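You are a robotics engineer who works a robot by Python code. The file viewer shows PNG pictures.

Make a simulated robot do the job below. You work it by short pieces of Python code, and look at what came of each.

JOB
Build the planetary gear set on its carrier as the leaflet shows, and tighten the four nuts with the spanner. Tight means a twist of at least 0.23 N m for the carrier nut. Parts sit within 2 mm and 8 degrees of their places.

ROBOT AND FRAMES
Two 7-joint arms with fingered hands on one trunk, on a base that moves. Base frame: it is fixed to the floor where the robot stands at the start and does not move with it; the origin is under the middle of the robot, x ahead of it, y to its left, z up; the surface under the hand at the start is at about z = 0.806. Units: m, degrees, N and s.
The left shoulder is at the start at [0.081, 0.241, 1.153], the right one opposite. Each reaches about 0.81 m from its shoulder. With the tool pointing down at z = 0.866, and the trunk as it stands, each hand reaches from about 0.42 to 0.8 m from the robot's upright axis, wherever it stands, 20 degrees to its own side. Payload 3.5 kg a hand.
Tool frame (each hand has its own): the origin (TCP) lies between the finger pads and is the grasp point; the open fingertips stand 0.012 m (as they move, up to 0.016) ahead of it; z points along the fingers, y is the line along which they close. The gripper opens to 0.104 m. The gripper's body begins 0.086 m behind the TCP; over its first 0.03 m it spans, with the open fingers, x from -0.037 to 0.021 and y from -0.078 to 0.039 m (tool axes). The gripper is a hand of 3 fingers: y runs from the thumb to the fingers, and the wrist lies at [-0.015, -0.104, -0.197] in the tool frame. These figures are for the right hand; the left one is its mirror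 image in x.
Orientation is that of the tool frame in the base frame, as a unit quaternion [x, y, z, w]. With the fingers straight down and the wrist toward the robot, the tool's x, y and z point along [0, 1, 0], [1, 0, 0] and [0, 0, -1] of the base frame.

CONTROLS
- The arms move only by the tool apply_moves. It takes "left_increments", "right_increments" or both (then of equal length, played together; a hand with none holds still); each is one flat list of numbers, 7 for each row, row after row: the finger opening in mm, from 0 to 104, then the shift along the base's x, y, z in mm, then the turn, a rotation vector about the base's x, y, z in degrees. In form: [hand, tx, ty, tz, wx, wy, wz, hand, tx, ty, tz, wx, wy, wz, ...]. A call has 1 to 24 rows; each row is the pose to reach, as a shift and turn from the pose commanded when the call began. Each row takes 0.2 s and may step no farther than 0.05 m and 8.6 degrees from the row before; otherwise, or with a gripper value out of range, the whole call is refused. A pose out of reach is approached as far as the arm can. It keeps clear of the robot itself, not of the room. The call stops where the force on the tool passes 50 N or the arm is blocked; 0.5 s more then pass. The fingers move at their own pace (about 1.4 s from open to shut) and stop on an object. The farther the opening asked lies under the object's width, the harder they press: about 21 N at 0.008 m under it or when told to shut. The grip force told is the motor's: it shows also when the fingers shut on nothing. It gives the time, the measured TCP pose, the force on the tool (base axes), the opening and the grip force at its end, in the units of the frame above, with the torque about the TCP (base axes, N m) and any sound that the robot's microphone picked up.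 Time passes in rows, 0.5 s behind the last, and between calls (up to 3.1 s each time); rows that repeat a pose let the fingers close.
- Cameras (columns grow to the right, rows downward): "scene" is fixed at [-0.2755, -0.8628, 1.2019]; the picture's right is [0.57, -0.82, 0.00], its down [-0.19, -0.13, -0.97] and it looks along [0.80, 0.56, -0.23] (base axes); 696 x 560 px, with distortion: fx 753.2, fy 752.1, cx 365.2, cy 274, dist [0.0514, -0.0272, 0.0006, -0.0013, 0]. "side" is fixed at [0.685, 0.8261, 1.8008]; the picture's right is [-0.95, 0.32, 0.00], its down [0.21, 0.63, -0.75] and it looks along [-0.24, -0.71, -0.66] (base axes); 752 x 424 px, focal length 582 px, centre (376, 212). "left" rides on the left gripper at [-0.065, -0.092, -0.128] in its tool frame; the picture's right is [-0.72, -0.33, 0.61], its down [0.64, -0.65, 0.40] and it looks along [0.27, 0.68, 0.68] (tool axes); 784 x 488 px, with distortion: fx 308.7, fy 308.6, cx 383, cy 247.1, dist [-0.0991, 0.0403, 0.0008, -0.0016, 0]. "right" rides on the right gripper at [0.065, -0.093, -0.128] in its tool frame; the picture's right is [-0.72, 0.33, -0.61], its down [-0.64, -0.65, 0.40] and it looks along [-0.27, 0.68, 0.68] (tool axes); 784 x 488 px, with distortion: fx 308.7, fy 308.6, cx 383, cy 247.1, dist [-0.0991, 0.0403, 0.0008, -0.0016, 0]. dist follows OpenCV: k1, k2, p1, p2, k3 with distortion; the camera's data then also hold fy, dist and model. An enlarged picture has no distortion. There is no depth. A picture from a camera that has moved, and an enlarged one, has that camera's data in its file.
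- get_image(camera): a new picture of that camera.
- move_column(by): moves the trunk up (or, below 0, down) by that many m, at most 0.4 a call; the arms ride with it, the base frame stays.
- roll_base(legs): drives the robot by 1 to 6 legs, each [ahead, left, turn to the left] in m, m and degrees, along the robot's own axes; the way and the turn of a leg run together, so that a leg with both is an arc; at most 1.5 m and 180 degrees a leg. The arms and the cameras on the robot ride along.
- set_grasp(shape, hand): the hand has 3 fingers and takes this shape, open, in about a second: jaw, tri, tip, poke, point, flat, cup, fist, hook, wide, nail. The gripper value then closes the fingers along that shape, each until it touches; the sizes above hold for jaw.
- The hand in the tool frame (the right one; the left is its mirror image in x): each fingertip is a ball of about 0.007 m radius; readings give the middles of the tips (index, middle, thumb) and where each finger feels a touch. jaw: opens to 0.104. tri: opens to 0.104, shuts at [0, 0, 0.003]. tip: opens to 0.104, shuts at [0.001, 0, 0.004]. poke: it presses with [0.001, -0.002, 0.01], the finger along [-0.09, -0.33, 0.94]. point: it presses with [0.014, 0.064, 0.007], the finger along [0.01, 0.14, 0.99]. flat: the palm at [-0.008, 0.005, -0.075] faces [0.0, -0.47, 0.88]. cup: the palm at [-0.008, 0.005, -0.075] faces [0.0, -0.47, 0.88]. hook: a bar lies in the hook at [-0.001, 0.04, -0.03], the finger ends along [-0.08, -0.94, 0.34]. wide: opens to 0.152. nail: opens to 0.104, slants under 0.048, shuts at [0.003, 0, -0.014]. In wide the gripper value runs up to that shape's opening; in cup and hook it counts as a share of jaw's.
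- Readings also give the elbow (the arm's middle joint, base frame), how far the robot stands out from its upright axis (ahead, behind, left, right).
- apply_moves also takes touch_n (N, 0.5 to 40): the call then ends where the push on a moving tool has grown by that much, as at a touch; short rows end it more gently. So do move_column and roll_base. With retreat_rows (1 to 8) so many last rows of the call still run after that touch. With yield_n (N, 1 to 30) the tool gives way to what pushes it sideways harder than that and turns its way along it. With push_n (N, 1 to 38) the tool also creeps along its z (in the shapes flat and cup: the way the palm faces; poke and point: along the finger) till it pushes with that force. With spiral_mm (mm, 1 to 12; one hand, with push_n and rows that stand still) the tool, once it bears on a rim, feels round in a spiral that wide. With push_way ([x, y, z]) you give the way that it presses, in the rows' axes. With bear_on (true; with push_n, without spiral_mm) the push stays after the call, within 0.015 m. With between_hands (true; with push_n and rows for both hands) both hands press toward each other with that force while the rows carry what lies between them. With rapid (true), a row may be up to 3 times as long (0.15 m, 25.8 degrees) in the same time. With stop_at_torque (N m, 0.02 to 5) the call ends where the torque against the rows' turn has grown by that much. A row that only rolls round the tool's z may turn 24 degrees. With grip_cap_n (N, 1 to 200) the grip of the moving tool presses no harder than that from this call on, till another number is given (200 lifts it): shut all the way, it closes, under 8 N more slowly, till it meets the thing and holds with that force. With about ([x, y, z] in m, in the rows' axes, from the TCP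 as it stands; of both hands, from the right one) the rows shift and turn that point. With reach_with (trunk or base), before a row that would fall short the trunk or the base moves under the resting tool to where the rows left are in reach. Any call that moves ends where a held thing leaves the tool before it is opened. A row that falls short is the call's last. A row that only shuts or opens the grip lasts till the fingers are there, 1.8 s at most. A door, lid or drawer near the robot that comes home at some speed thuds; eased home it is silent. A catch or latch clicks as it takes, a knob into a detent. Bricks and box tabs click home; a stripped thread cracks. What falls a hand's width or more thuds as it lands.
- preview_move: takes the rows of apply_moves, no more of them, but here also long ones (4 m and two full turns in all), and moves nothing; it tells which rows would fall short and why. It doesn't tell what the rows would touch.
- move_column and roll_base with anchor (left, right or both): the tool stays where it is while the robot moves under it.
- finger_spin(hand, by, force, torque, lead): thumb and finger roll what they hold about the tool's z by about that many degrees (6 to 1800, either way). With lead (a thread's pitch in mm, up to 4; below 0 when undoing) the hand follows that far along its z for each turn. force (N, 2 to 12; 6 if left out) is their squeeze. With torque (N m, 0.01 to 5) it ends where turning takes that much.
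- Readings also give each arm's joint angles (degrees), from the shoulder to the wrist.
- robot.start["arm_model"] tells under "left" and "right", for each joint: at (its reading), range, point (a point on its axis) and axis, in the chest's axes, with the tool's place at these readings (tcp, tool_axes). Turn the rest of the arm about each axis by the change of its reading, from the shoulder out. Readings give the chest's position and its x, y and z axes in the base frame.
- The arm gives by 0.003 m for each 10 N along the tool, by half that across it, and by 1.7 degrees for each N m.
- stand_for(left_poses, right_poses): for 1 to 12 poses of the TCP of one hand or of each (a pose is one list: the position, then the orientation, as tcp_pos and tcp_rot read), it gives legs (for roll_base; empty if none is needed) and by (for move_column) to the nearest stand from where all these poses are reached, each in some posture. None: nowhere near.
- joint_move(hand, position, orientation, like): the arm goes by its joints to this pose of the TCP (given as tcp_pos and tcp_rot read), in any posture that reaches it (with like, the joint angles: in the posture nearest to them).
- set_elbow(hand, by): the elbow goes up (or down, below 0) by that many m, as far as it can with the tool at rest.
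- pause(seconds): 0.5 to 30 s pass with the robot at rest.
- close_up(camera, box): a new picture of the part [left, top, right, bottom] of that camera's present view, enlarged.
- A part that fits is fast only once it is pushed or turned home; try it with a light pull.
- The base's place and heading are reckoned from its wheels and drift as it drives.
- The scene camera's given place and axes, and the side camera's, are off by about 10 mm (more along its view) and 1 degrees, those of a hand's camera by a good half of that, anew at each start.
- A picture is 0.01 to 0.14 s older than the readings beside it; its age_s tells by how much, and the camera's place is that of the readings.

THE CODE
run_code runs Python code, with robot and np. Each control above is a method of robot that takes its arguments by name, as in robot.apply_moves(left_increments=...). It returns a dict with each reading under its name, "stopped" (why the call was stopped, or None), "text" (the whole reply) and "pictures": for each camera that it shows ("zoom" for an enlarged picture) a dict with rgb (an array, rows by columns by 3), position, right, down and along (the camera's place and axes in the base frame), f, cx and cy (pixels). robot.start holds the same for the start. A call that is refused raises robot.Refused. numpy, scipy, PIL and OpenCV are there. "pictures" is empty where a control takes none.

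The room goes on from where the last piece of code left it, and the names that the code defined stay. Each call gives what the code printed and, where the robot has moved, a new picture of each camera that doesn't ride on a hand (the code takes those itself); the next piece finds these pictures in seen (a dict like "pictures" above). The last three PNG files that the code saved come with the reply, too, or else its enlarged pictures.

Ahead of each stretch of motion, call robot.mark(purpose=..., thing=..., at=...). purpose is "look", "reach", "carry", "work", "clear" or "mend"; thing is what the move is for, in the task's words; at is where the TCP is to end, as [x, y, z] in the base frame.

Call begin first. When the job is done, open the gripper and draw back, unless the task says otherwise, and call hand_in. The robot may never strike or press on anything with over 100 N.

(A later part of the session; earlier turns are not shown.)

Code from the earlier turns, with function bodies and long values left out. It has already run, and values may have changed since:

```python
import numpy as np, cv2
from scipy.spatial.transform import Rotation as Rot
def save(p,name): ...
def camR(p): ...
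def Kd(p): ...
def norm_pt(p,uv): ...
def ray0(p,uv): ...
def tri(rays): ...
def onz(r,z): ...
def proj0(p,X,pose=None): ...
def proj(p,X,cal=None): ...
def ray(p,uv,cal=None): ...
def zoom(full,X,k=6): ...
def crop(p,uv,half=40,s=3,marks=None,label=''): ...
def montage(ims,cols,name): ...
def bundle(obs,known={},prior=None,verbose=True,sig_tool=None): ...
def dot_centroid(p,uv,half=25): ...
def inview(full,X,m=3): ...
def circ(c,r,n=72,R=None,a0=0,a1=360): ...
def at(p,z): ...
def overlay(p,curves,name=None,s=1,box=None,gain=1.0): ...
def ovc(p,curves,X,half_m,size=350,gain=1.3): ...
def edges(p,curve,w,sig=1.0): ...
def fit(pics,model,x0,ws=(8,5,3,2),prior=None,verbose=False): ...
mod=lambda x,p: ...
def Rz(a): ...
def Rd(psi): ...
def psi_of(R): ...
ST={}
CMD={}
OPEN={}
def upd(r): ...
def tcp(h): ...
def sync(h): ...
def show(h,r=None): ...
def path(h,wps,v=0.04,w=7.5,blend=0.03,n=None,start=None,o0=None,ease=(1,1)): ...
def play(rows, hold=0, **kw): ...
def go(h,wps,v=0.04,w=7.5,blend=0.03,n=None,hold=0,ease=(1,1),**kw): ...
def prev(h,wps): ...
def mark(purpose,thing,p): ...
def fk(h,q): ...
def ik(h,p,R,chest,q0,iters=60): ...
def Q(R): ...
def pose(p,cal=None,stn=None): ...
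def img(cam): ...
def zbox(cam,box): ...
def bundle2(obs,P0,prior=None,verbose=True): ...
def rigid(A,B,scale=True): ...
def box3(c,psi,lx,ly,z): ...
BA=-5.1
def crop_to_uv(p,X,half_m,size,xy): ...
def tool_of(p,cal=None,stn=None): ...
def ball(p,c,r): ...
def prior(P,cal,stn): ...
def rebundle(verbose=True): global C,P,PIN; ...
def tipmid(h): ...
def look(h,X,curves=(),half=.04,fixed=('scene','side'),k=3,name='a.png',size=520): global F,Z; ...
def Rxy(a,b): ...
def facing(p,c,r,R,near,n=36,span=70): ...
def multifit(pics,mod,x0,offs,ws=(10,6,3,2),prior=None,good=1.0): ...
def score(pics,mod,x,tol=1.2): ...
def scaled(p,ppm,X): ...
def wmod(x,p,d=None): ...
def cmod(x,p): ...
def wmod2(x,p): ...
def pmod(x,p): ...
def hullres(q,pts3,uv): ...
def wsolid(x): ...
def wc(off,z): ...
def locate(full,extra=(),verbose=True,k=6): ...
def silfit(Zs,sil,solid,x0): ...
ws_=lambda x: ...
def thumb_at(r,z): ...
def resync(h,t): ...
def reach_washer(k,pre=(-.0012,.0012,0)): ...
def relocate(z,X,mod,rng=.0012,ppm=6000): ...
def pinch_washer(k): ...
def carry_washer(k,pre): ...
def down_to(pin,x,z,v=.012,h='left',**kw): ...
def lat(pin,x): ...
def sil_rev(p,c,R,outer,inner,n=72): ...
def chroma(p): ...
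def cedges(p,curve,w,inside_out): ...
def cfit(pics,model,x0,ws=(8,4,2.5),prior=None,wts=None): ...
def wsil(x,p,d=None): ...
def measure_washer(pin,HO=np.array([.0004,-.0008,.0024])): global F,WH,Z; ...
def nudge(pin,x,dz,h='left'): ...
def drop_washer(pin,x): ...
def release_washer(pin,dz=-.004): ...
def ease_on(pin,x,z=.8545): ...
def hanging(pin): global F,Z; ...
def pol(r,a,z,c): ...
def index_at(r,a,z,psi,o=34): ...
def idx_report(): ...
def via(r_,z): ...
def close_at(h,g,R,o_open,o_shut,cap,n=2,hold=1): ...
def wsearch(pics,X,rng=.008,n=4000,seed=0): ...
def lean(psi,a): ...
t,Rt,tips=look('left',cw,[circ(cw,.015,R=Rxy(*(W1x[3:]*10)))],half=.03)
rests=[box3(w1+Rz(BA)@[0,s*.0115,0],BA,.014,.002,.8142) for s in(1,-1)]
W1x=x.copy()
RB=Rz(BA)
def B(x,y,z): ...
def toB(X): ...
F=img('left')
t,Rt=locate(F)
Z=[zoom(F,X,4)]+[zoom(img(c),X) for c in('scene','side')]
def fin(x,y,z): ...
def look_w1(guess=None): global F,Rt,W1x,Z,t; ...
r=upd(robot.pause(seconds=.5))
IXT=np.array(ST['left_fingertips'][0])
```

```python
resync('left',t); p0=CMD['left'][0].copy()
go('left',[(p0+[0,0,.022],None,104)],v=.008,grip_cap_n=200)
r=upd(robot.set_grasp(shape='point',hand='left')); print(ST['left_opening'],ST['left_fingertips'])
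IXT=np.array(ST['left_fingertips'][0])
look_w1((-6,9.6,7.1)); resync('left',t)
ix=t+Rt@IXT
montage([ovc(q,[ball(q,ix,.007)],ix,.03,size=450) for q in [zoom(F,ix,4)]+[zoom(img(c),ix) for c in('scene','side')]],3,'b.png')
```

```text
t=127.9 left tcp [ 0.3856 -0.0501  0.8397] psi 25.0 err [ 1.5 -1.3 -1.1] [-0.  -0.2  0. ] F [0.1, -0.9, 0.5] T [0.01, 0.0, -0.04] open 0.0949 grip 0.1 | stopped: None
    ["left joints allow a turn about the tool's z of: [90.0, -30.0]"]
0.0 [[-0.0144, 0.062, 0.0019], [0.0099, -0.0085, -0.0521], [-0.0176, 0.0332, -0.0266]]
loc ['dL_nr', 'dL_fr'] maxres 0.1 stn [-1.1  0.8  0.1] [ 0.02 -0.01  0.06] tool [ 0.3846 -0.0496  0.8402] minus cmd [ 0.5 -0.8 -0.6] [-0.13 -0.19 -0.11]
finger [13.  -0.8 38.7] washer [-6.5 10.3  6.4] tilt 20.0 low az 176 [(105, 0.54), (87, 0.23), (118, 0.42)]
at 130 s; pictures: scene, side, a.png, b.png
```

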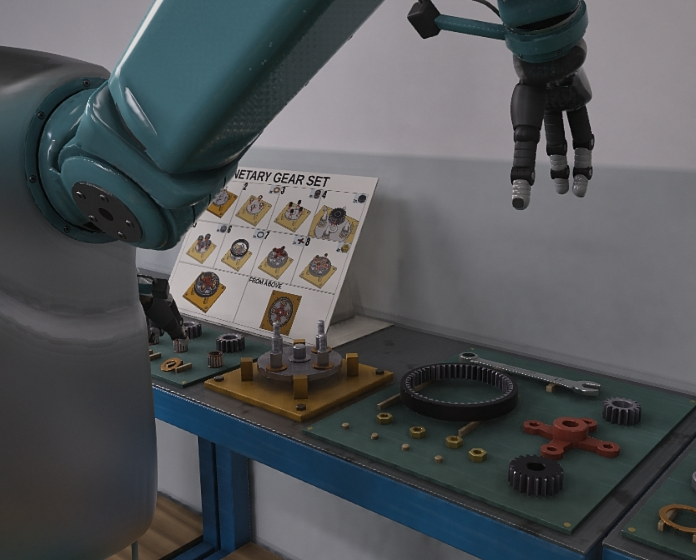

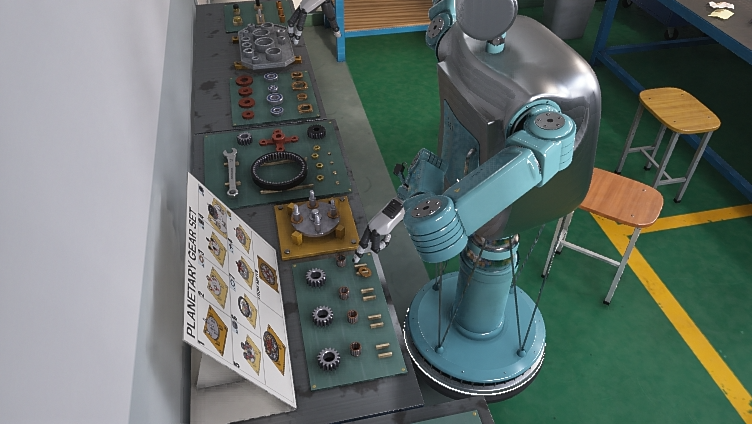

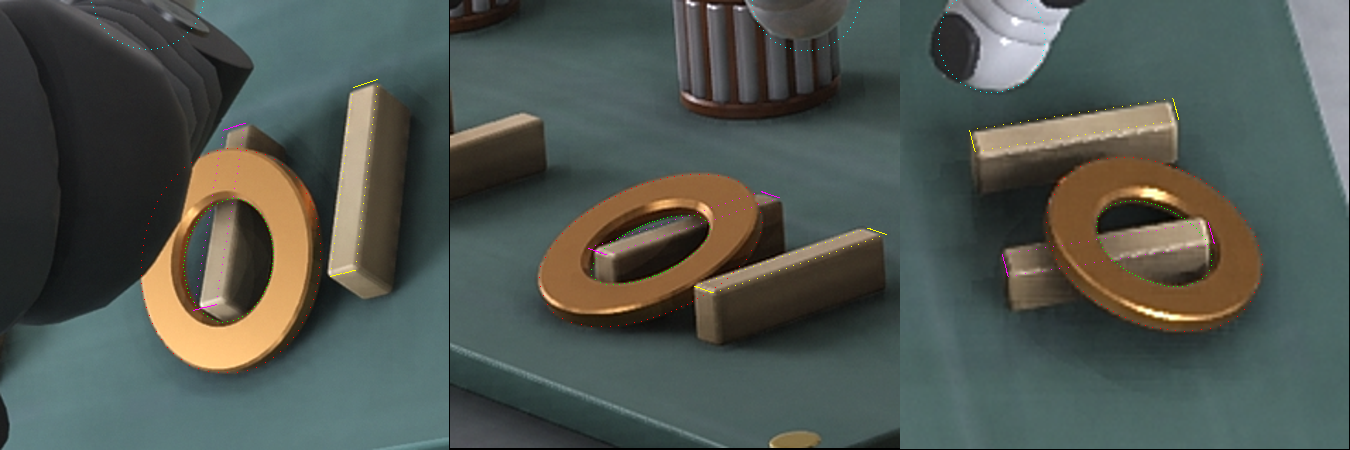

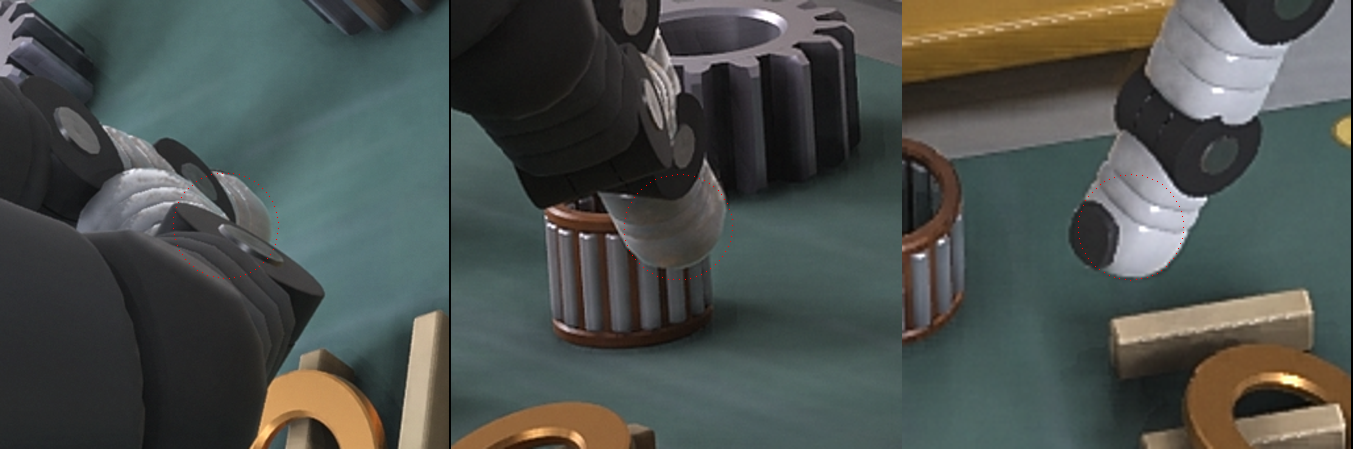

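```python
IXT=IXT+Rt.T@np.array([.00015,.0006,.0008]); OPEN['left']=104
r=go('left',[fin(4.6,11.0,26),fin(4.4,11.0,21.5),fin(4.8,11.0,17.0)],v=.004,blend=.002,hold=2,ease=(1,1)); print(ST['left_fingertips'][0],r.get('left_touch'),r.get('left_mean force'))
look_w1((-6.5,10.3,9.3))
```

```text
t=133.0 left tcp [ 0.3792 -0.0369  0.8185] psi 25.0 err [1.8 0.8 0.9] [-0.  -0.2  0. ] F [-0.2, -0.9, -0.6] T [0.0, -0.02, -0.02] open 0.0 grip 0.1 | stopped: None
    ["left joints allow a turn about the tool's z of: [90.0, -30.0]"]
[-0.0146, 0.0626, 0.0006] None [-0.1, 0.05, 0.43]
loc ['dL_nr', 'dL_fr'] maxres 0.0 stn [-0.5  0.3 -0.1] [0.   0.   0.01] tool [ 0.3773 -0.0371  0.8188] minus cmd [-0.1  0.6  1.1] [-0.12 -0.05 -0.03]
finger [ 4.7 11.7 18. ] washer [-6.4 10.4  6.4] tilt 19.4 low az 177 [(47, 0.69), (81, 0.34), (95, 0.41)]
at 133 s; pictures: scene, side, a.png
```

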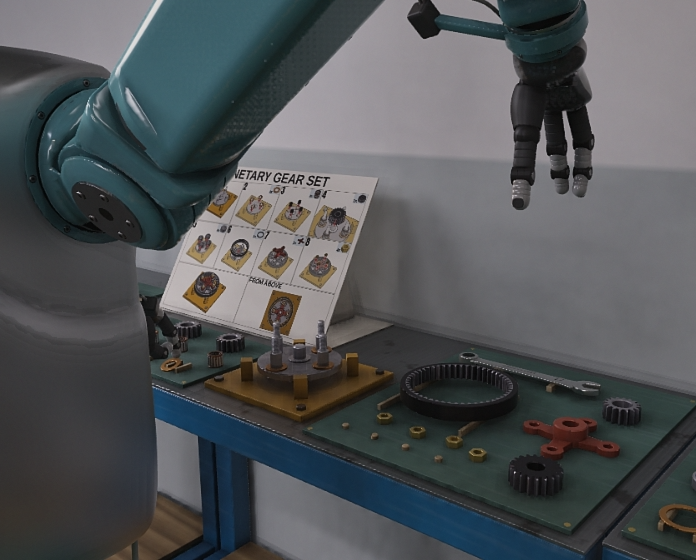

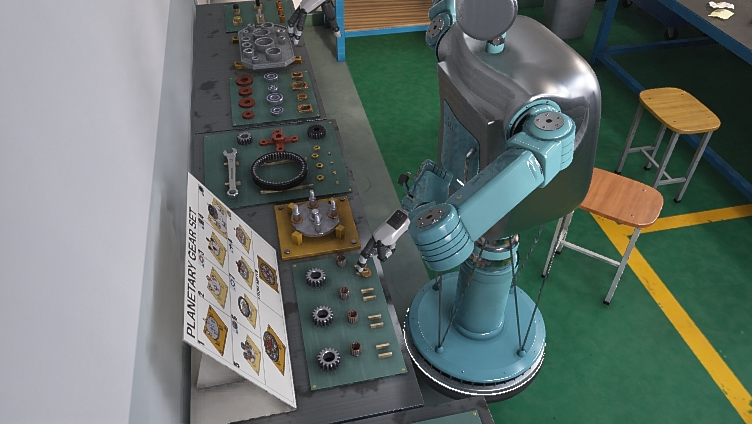

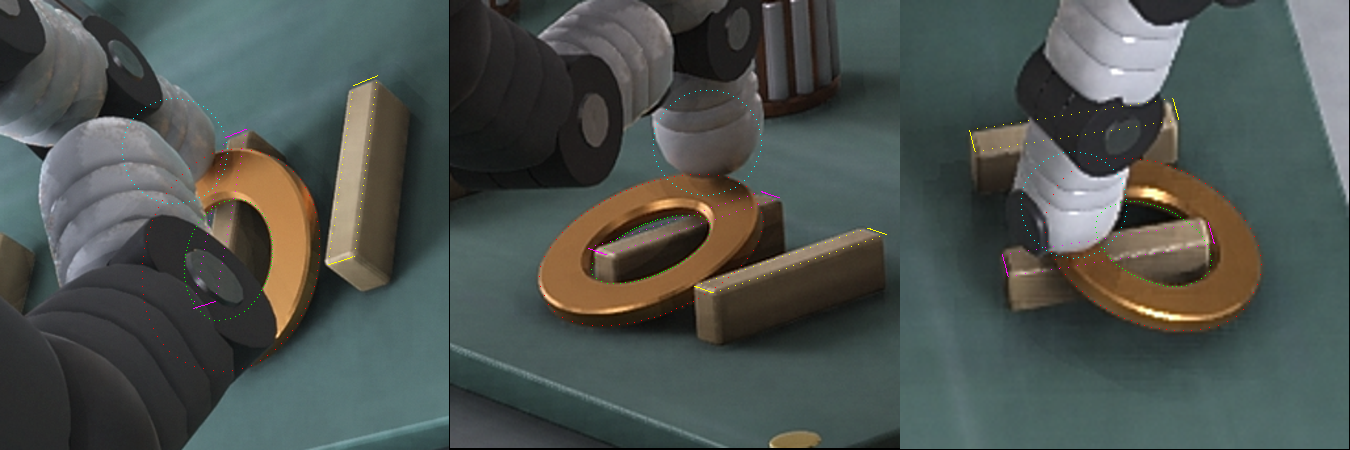

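```python
resync('left',t); IXT=Rt.T@(B(5.2,12.5,20.3)-t)
r=go('left',[fin(4.7,11.3,20.0),fin(4.9,11.2,16.6)],v=.0015,blend=.0005,hold=2); print(ST['left_fingertips'][0],r.get('left_touch'),r.get('left_mean force'))
look_w1((-6.5,10.3,9.3))
```

```text
t=134.8 left tcp [ 0.3795 -0.0397  0.8156] psi 25.0 err [ 2.6 -1.3  0.5] [-0.1 -0.5 -0.1] F [0.8, -1.0, 2.2] T [0.03, -0.15, 0.0] open 0.0961 grip 0.0 | stopped: None
    ["left joints allow a turn about the tool's z of: [100.0, -30.0]"]
[-0.0132, 0.0626, -0.0002] [[-0.0129, 0.0622, 0.0058], None, None] [-0.16, 0.2, 1.65]
loc ['dL_nr', 'dL_fr'] maxres 0.1 stn [-0.3  0.1 -1.3] [-0.01  0.06  0.01] tool [ 0.378  -0.039   0.8148] minus cmd [ 1.1 -0.7 -0.3] [-0.04 -0.49 -0.09]
finger [ 6.  10.5 16.8] washer [-6.4 10.2  9.4] tilt 0.8 low az -62 [(32, 0.66), (84, 0.22), (98, 0.25)]
at 135 s; pictures: scene, side, a.png
```

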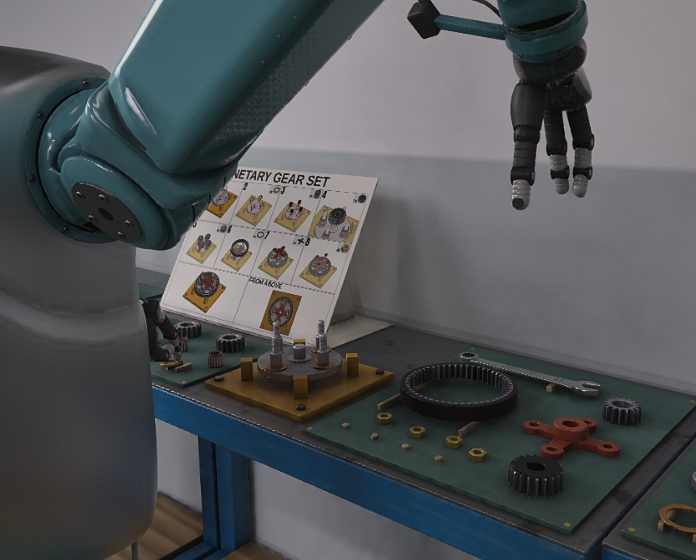

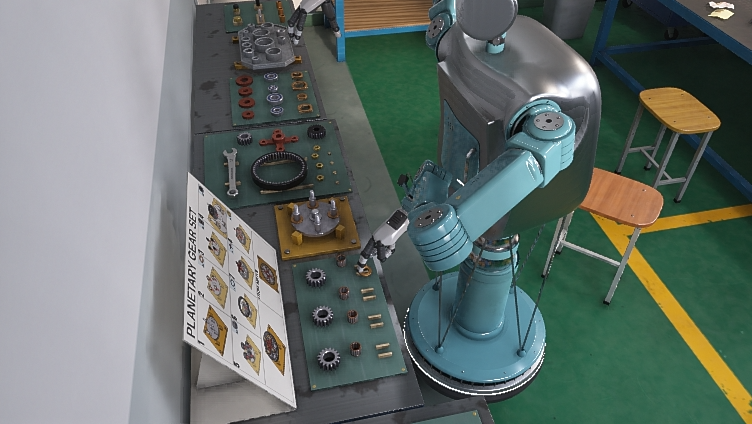

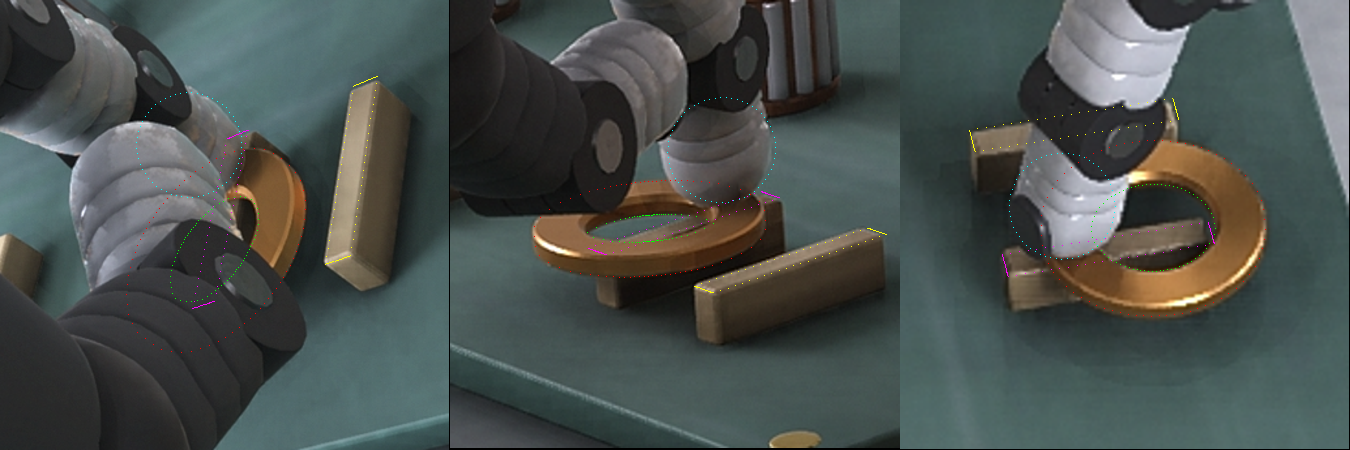

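```python
p0=CMD['left'][0].copy()
r=go('left',[(p0+RB@[.0060,.0013,0],None,None)],v=.0015,hold=1); print(ST['left_fingertips'][0],r.get('left_touch'),r.get('left_mean force'))
look_w1((-1,11,9.5))
```

```text
t=136.8 left tcp [ 0.3838 -0.0382  0.8144] psi 25.0 err [ 0.8 -0.6 -0.7] [-0.1 -0.5 -0.1] F [1.1, -0.4, 1.9] T [0.05, -0.12, -0.02] open 0.0961 grip 0.1 | stopped: None
    ["left joints allow a turn about the tool's z of: [90.0, -30.0]"]
[-0.0142, 0.063, 0.0001] [[-0.013, 0.0618, 0.0052], None, None] None
loc ['dL_nr', 'dL_fr'] maxres 0.1 stn [-1.6 -0.1  0.3] [-0.   -0.02 -0.01] tool [ 0.3826 -0.0375  0.8152] minus cmd [-0.3  0.1  0.1] [-0.05 -0.37 -0.11]
finger [10.6 12.5 17.1] washer [-6.3 10.3  9.5] tilt 0.8 low az -33 [(25, 0.5), (83, 0.2), (114, 0.23)]
at 137 s; pictures: scene, side, a.png
```

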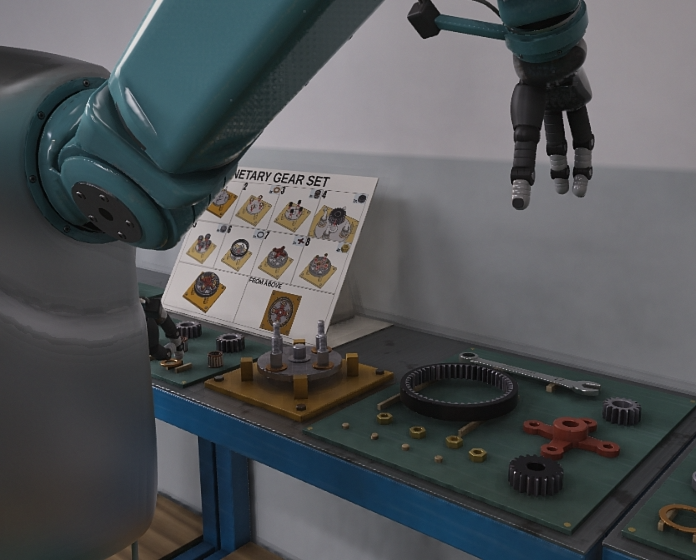

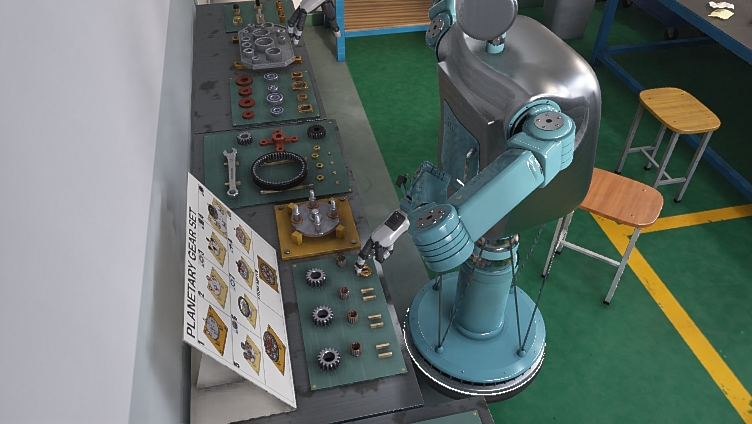

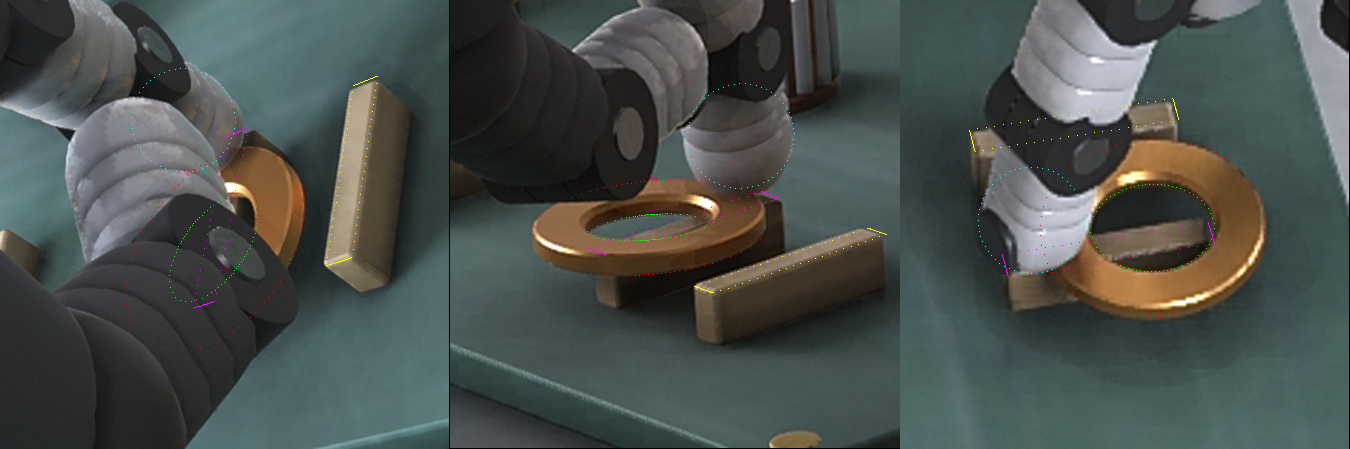

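```python
resync('left',t)
r=go('left',[fin(2.5,11.0,17.0),fin(-1.8,10.6,16.0)],v=.003,blend=.001,hold=0); print(ST['left_fingertips'][0],r.get('left_touch'))
look_w1((-6.4,10.3,8))
```

```text
t=138.6 left tcp [ 0.3729 -0.0391  0.8131] psi 25.0 err [ 2.7 -0.8 -1. ] [ 0.1 -0.3  0. ] F [0.8, -0.2, 0.3] T [0.01, -0.02, -0.02] open 0.0 grip 0.1 | stopped: None
    ["left joints allow a turn about the tool's z of: [100.0, -30.0]"]
[-0.0142, 0.063, 0.0001] [[-0.0127, 0.0611, 0.0046], None, None]
loc ['dL_nr', 'dL_fr'] maxres 0.0 stn [-0.4  0.  -0.5] [-0.01  0.01  0.03] tool [ 0.3718 -0.0383  0.8134] minus cmd [ 1.7 -0.1 -0.7] [-0.05 -0.2  -0.08]
finger [-0.1 10.7 15.1] washer [-20.8  10.2   6.4] tilt 20.1 low az 177 [(15, 0.4), (113, 0.22), (136, 0.24)]
at 139 s; pictures: scene, side, a.png
```

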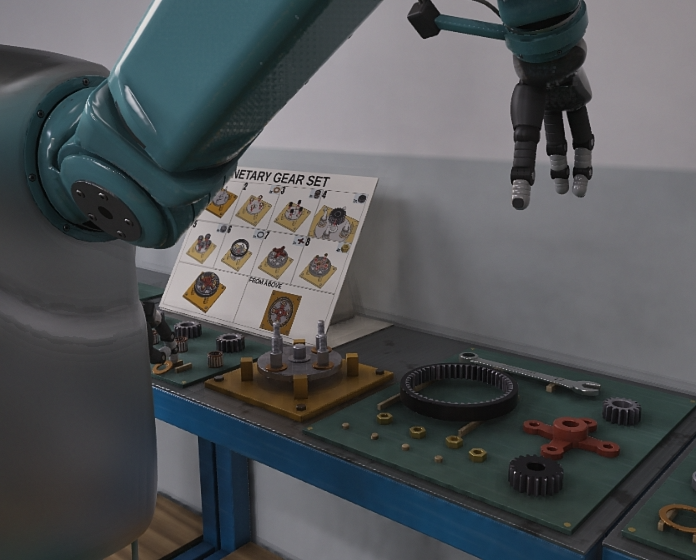

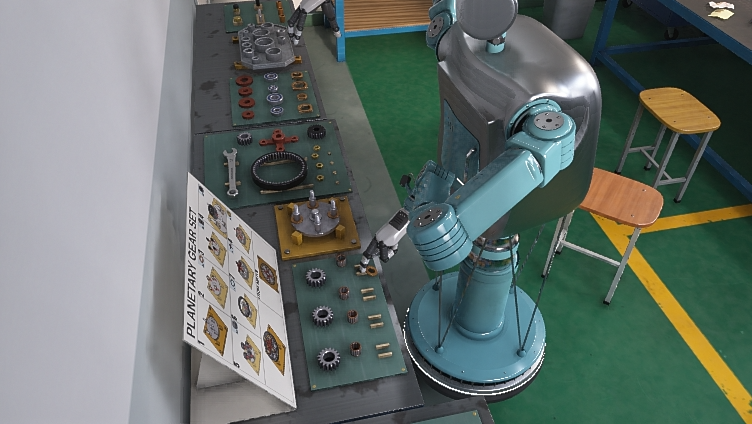

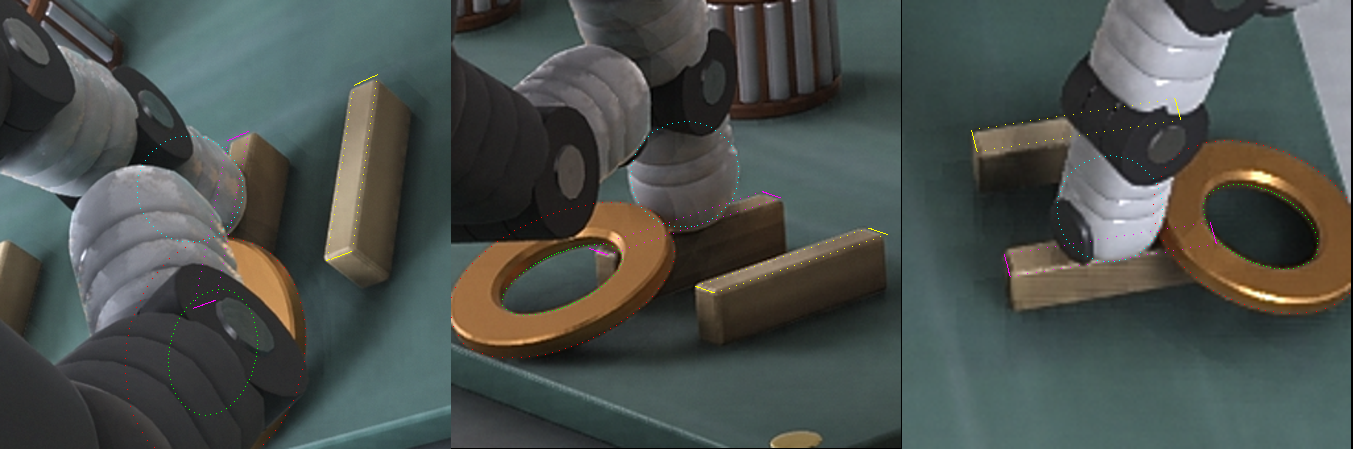

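```python
resync('left',t); p0=CMD['left'][0].copy()
Rg=lean(BA,15.5); TMX=np.array([0,-.0005,.0035])
mid=B((-11.1-46.8)/2,11.0,(18.2+8.6)/2); g=mid-Rg@TMX
print(prev('left',[(g+[0,0,.04],Rg),(g,Rg),(g+[.022,0,0],Rg)])['text'].split('\n')[0])
mark('mend','leaning washer',g)
go('left',[(p0+[.002,0,.02],None,None),(g+[0,0,.04],Rg,None)],v=.025,blend=.008)
r=upd(robot.set_grasp(shape='tip',hand='left')); OPEN['left']=104
go('left',[(g+[0,0,.03],Rg,23),(g+[0,0,.008],Rg,23)],v=.01,blend=.004,hold=1,grip_cap_n=8)
def look_w1(guess=None):
    global F,Z,t,Rt,W1x,tips
    F=img('left'); t,Rt=locate(F); tips=t+F['tips']@Rt.T; X=B(guess[0],10,11); Z=[zoom(F,X,3)]+[zoom(img(c),X) for c in('scene','side')]; pics=[scaled(q,4000,X) for q in Z]
    mu,v=wsearch(pics,B(*guess),rng=.004); x,info=cfit(pics,wsil,mu,ws=(8,5,3,2.5)); n=Rxy(x[3]*10,x[4]*10)[:,2]; W1x=x
    print('index',toB(tips[0]).round(1),'thumb',toB(tips[2]).round(1),'washer',toB(x[:3]).round(1),'tilt %.1f low az %.0f'%(np.degrees(np.arccos(n[2])),np.degrees(np.arctan2(n[1],n[0]))),info)
    montage([ovc(q,wsil(x,q)+[ball(q,tips[0],.007),ball(q,tips[2],.007)]+rests,X,.035,size=520) for q in Z],2,'a.png')
look_w1((-20.8,10.2,6.4))
```

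```text
left hand would fall short: row 1 (row 1: joint 4 at its end (1 is at the shoulder); short by 0.03 m and 15.0 degrees; another posture of the arm reaches the last pose; with reach_with the robot looks for a place from which the rows are in reach)
t=140.2 left tcp [ 0.389  -0.0311  0.8445] psi 13.1 err [-16.6 -10.  -18.6] [-0.7  5.6 18.1] F [-0.1, 0.0, 0.2] T [0.02, -0.03, 0.01] open 0.0 grip 0.1 | stopped: None
    ['left hand out of reach, approached as far as the arm can: row 5 (row 5: joint 4 at its end (1 is at the shoulder); short by 0.005 m and 3.0 degrees)', "left joints allow a turn about the tool's z of: [0.0, -40.0]"]
t=143.0 left tcp [ 0.3909 -0.0323  0.8175] psi 13.1 err [-14.7 -11.2 -13.6] [-0.9  4.3 18.1] F [4.4, 0.8, 12.2] T [0.08, -0.47, 0.0] open 0.0483 grip 8.2 | stopped: None
    ["left joints allow a turn about the tool's z of: [90.0, -40.0]"]
loc ['dL_nr', 'dL_nl', 'dL_fr'] maxres 0.8 stn [-0.4 -0.2  1.2] [-0.09  0.13 -0.04] tool [ 0.3897 -0.0326  0.8187] minus cmd [-15.9 -11.5 -12.4] [-0.97  4.34 18.04]
index [-9.2 10.2 15.9] thumb [-63.4  -9.6   5.6] washer [-26.9   6.1   7.4] tilt 9.9 low az -158 [(116, 0.78), (114, 0.31), (117, 0.27)]
at 147 s; pictures: scene, side, a.png
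```

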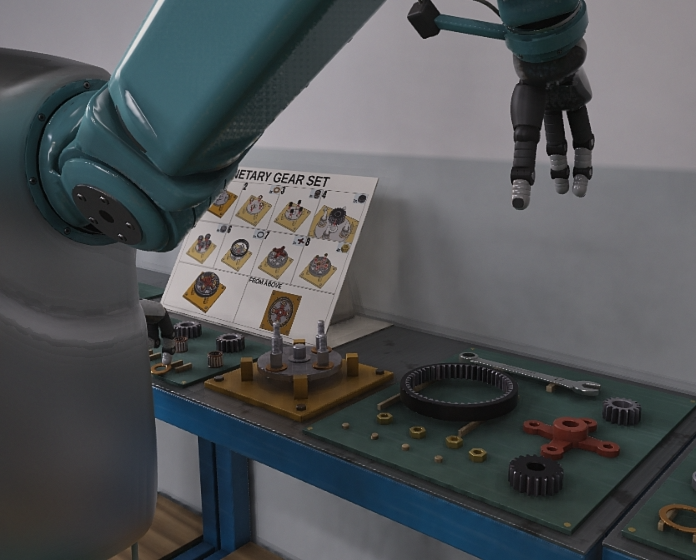

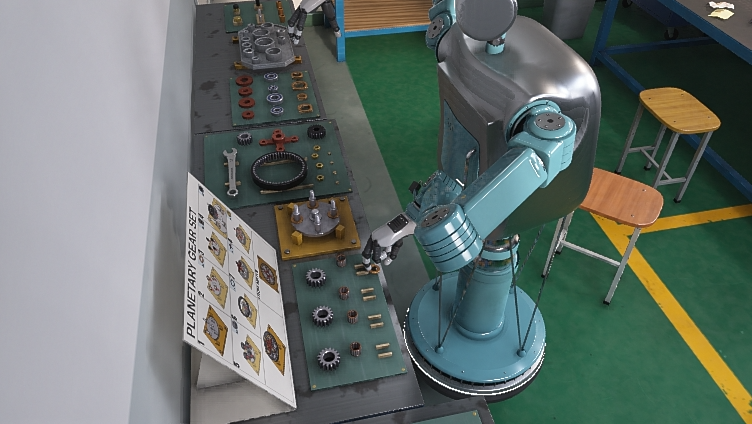

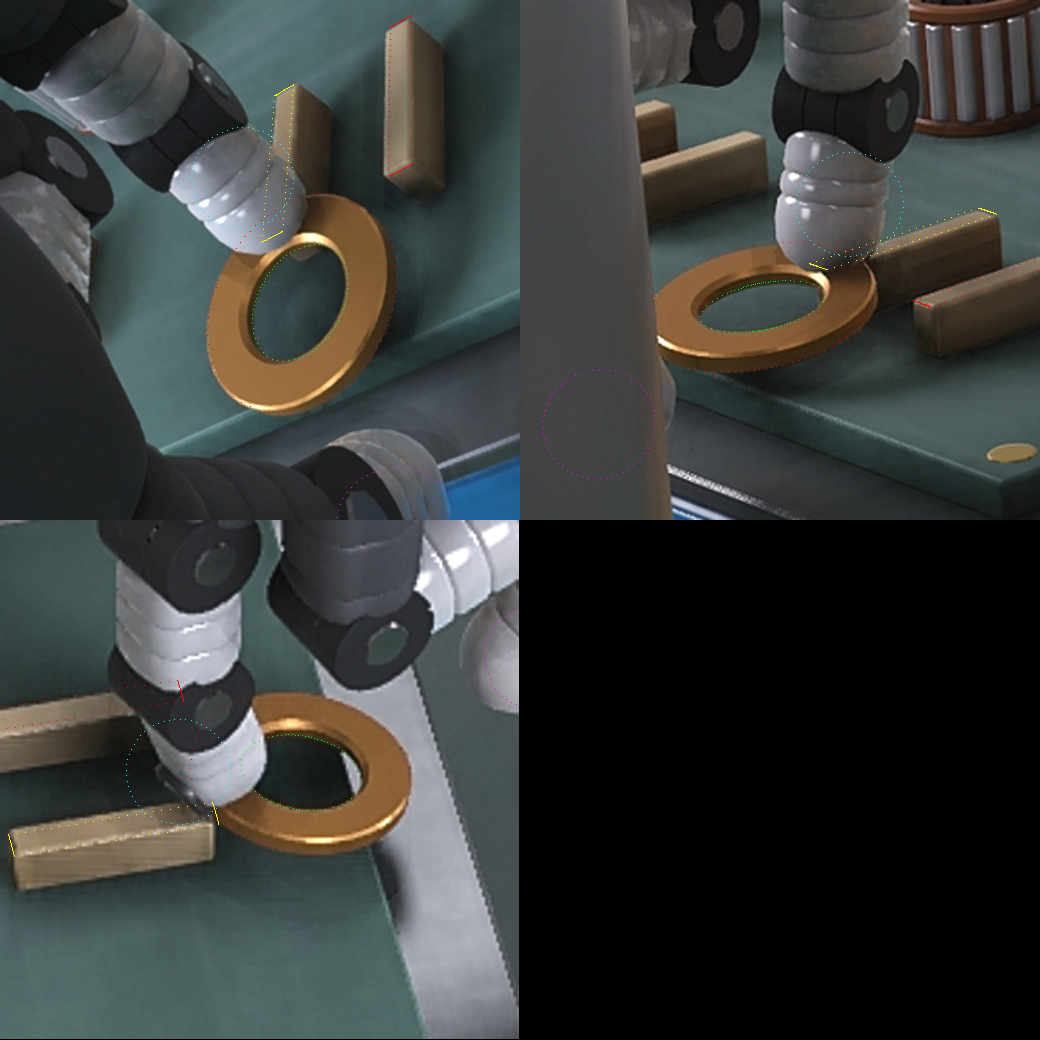

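```python
lib11=r'''
def play(rows,hold=0,check=True,**kw):
    n=max(len(r) for r in rows.values())+hold
    rows={h:np.vstack([r]+[r[-1:]]*(n-len(r))) for h,r in rows.items()}
    assert n<=24,n
    inc={h+'_increments':[float(x) for x in np.round(a,3).ravel()] for h,a in rows.items()}
    if check and 'about' not in kw and max(max(np.abs(a[:,1:4]).max()/4,np.abs(a[:,4:]).max()) for a in rows.values())>1:
        tx=robot.preview_move(**inc)['text']
        if 'every row is in reach' not in tx: raise RuntimeError('PREVIEW: '+tx)
    r=upd(robot.apply_moves(**inc,**kw)); short='out of reach' in r['text']
    for h,a in rows.items():
        p,R=CMD[h]; e=a[-1]; dR=Rot.from_rotvec(e[4:],degrees=True).as_matrix(); ab=np.array(kw.get('about',[0,0,0]),float)
        CMD[h]=(p+e[1:4]/1000+ab-dR@ab,dR@R); OPEN[h]=e[0]
        show(h)
        if r['stopped'] or short or any(k in kw for k in('push_n','yield_n')): sync(h)
    extra=[l for l in r['text'].split('\n') if not any(l.startswith(k) for k in('clock','left_','right_','trunk t','robot x','stands','chest','left joints allow','right joints allow'))]
    if extra: print('   ',extra)
    if short: raise RuntimeError('fell short')
    return r
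'''
open('lib11.py','w').write(lib11); exec(lib11)
r=upd(robot.pause(seconds=.5)); print(r['text'][:620]); sync('left')
look_w1((-27,6,6))
```

```text
clock: 149.7
left_tcp_pos: [0.3905, -0.0322, 0.8192]
left_tcp_rot: [0.62, 0.779, 0.072, 0.065]
left_wrist_force: [2.1, -0.1, 13.9]
left_mean force: [2.59, 0.47, 13.59]
left_ft_torque: [0.09, -0.42, 0.01]
left_opening: 0.0413
left_finger_force: 7.8
left_shape: tip
left_fingertips: [[0.0001, 0.0311, 0.0028], [0.0082, -0.0011, -0.0591], [-0.0006, -0.017, 0.0009]]
left_touch: [[0.0009, 0.0318, 0.0091], -, -]
left_joint angles: [92.8, 31.8, -126.6, 140.4, 17.0, -103.2, 132.3]
left_elbow: [0.3455, 0.189, 1.1002]
right_tcp_pos: [0.3859, -0.6048, 1.1108]
right_tcp_rot: [0.706, 0.708, 0.0, 0.0]
right_wrist_force: [-0.6, 0
loc ['dL_nr', 'dL_nl', 'dL_fr'] maxres 0.1 stn [-0.2 -0.   0.5] [-0.04 -0.02  0.01] tool [ 0.3896 -0.0326  0.8185] minus cmd [-0.9 -0.4 -0.7] [ 0.05 -0.08  0.05]
index [-14.9   7.9  15.5] thumb [-59.9  -7.6   8.1] washer [-27.    6.1   7.4] tilt 10.2 low az -159 [(114, 0.44), (117, 0.28), (116, 0.29)]
at 154 s; pictures: scene, side, a.png
```

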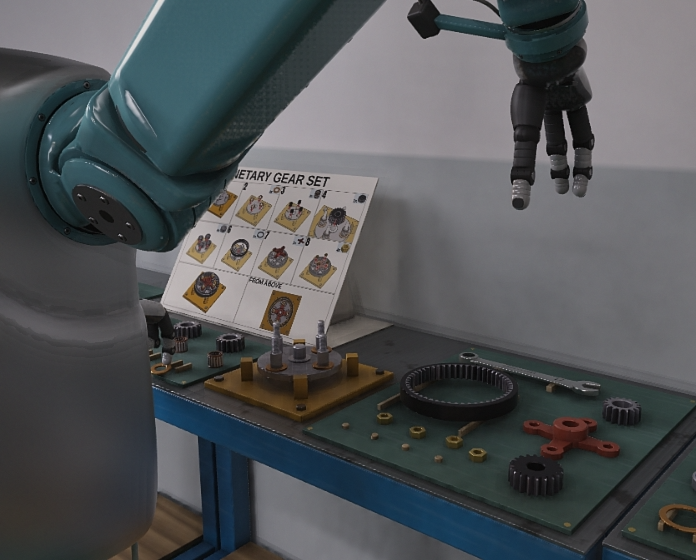

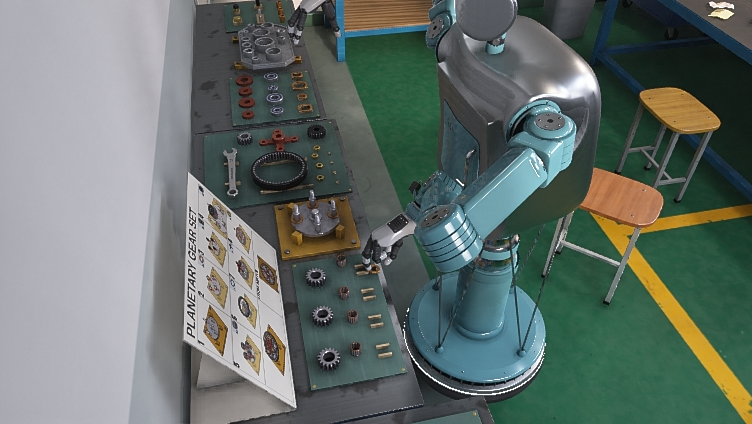

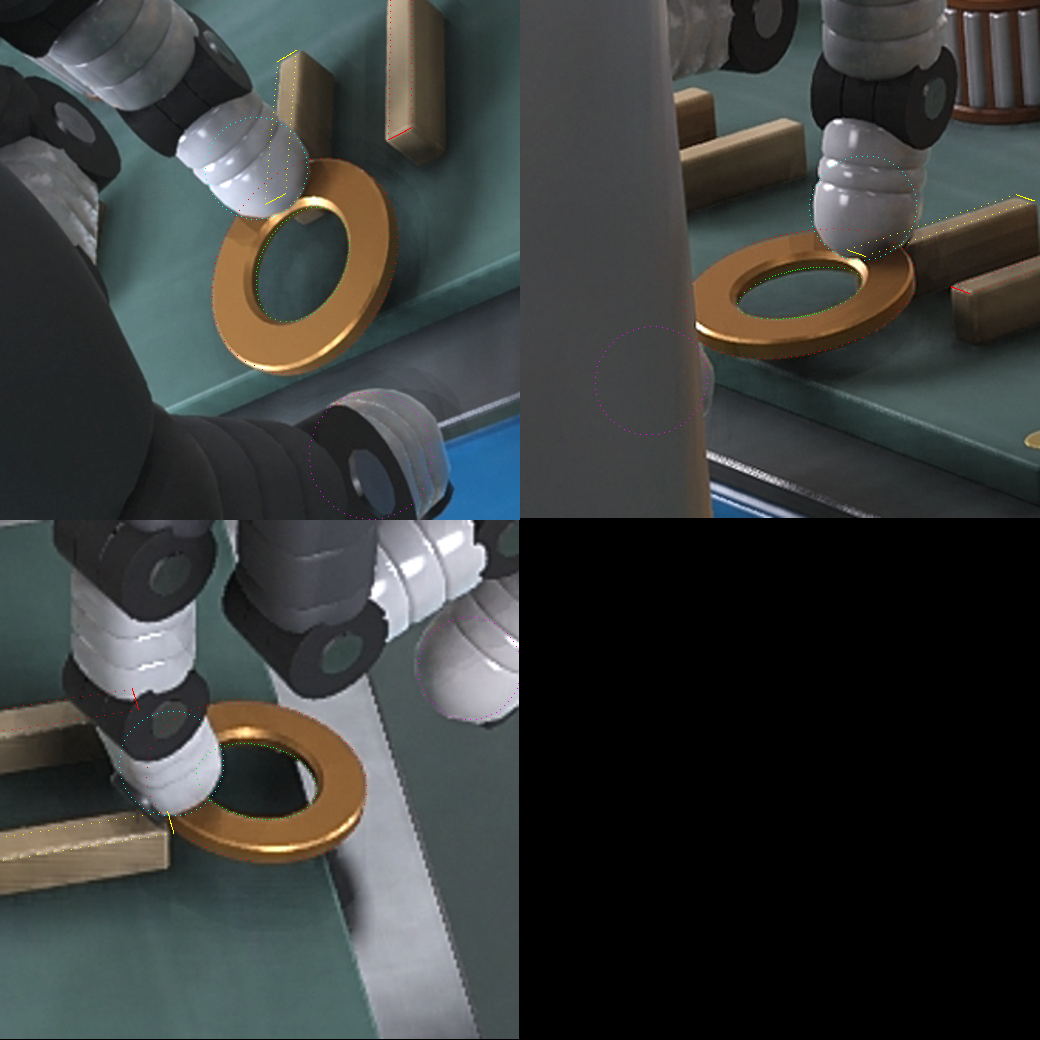

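```python
CMD['left']=(t.copy(),Rt.copy()); I=tips[0].copy(); TI=F['tips'][0].copy(); TT=F['tips'][2].copy()
def turned(dl,dpsi,yi,Ipos=None):
    R=Rz(dpsi)@Rot.from_rotvec(np.radians(dl)*-Rt[:,0]*np.sign(1)).as_matrix()@Rt
    if R[2,1]<Rt[2,1] and dl>0: R=Rz(dpsi)@Rot.from_rotvec(np.radians(dl)*Rt[:,0]).as_matrix()@Rt
    p=(I if Ipos is None else Ipos)-R@np.array([TI[0],yi,TI[2]]); return p,R
for dl in (2,4,6,8,10):
  for dp in (-2,3,8):
    p,R=turned(dl,dp,.0195); th=toB(p+R@TT); 
    print(dl,dp,'thumb',th.round(1),'to centre %.1f'%np.linalg.norm((th-toB(W1x[:3]))[:2]),prev('left',[(p,R)])['text'].split('\n')[0][:110])
```

```text
2 -2 thumb [-49.2  -2.8   9.1] to centre 23.9 every row is in reach
2 3 thumb [-48.2  -5.7   9.1] to centre 24.2 every row is in reach
2 8 thumb [-46.9  -8.6   9.1] to centre 24.7 every row is in reach
4 -2 thumb [-49.   -2.7   7.8] to centre 23.7 every row is in reach
4 3 thumb [-47.9  -5.7   7.8] to centre 24.0 every row is in reach
4 8 thumb [-46.6  -8.5   7.8] to centre 24.4 every row is in reach
6 -2 thumb [-48.7  -2.7   6.6] to centre 23.4 every row is in reach
6 3 thumb [-47.7  -5.6   6.6] to centre 23.7 every row is in reach
6 8 thumb [-46.4  -8.4   6.6] to centre 24.1 every row is in reach
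8 -2 thumb [-48.4  -2.6   5.3] to centre 23.0 every row is in reach
8 3 thumb [-47.4  -5.5   5.3] to centre 23.4 every row is in reach
8 8 thumb [-46.1  -8.3   5.3] to centre 23.8 every row is in reach
10 -2 thumb [-48.   -2.5   4.1] to centre 22.7 every row is in reach
10 3 thumb [-47.   -5.4   4.1] to centre 23.0 every row is in reach
10 8 thumb [-45.7  -8.1   4.1] to centre 23.4 every row is in reach
at 160 s; pictures: scene, side
```

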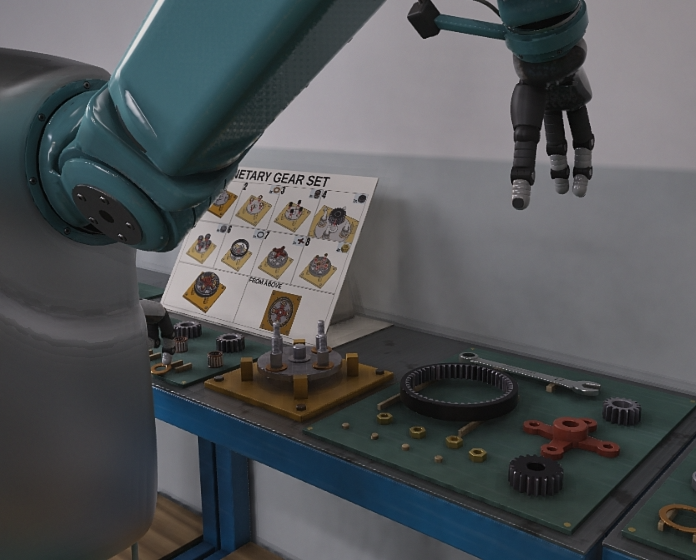

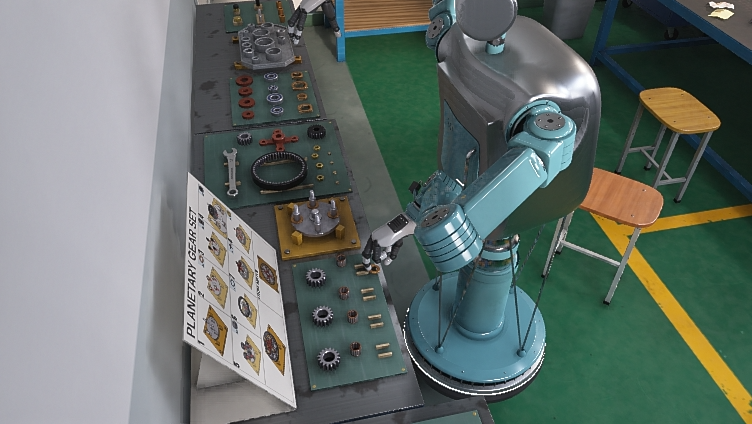

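```python
wps=[(*turned(10*s,-2*s,TI[1]+(.0192-TI[1])*s),None) for s in (.33,.67,1.)]
r=go('left',wps,v=.003,w=2,blend=.001,hold=1); print(ST['left_fingertips'],r.get('left_touch'),ST['left_joint angles'])
look_w1((-27,6,7))
```

```text
t=164.6 left tcp [ 0.3986 -0.0321  0.8163] psi 11.1 err [-2.6 -2.9 -1.1] [-0.2  0.7 -0.1] F [-2.7, -2.2, 11.2] T [0.03, -0.19, -0.09] open 0.0302 grip 7.9 | stopped: None
[[-0.001, 0.0221, 0.0032], [0.0082, -0.0011, -0.0591], [-0.0001, -0.0179, 0.0014]] [[0.0008, 0.0222, 0.0075], None, [-0.0052, -0.0205, 0.0113]] [86.8, 30.9, -129.5, 138.5, 2.2, -109.5, 130.3]
loc ['dL_nr', 'dL_nl', 'dL_fr'] maxres 0.3 stn [-0.4  0.1  0.3] [ 0.04  0.08 -0.01] tool [ 0.398  -0.031   0.8163] minus cmd [-3.3 -1.7 -1.1] [-0.26  0.61 -0.28]
index [-14.9   5.5  14.9] thumb [-51.8  -4.1   2.5] washer [-27.1   5.7   6.5] tilt 21.3 low az -123 [(102, 0.4), (106, 0.33), (121, 0.2)]
at 169 s; pictures: scene, side, a.png
```

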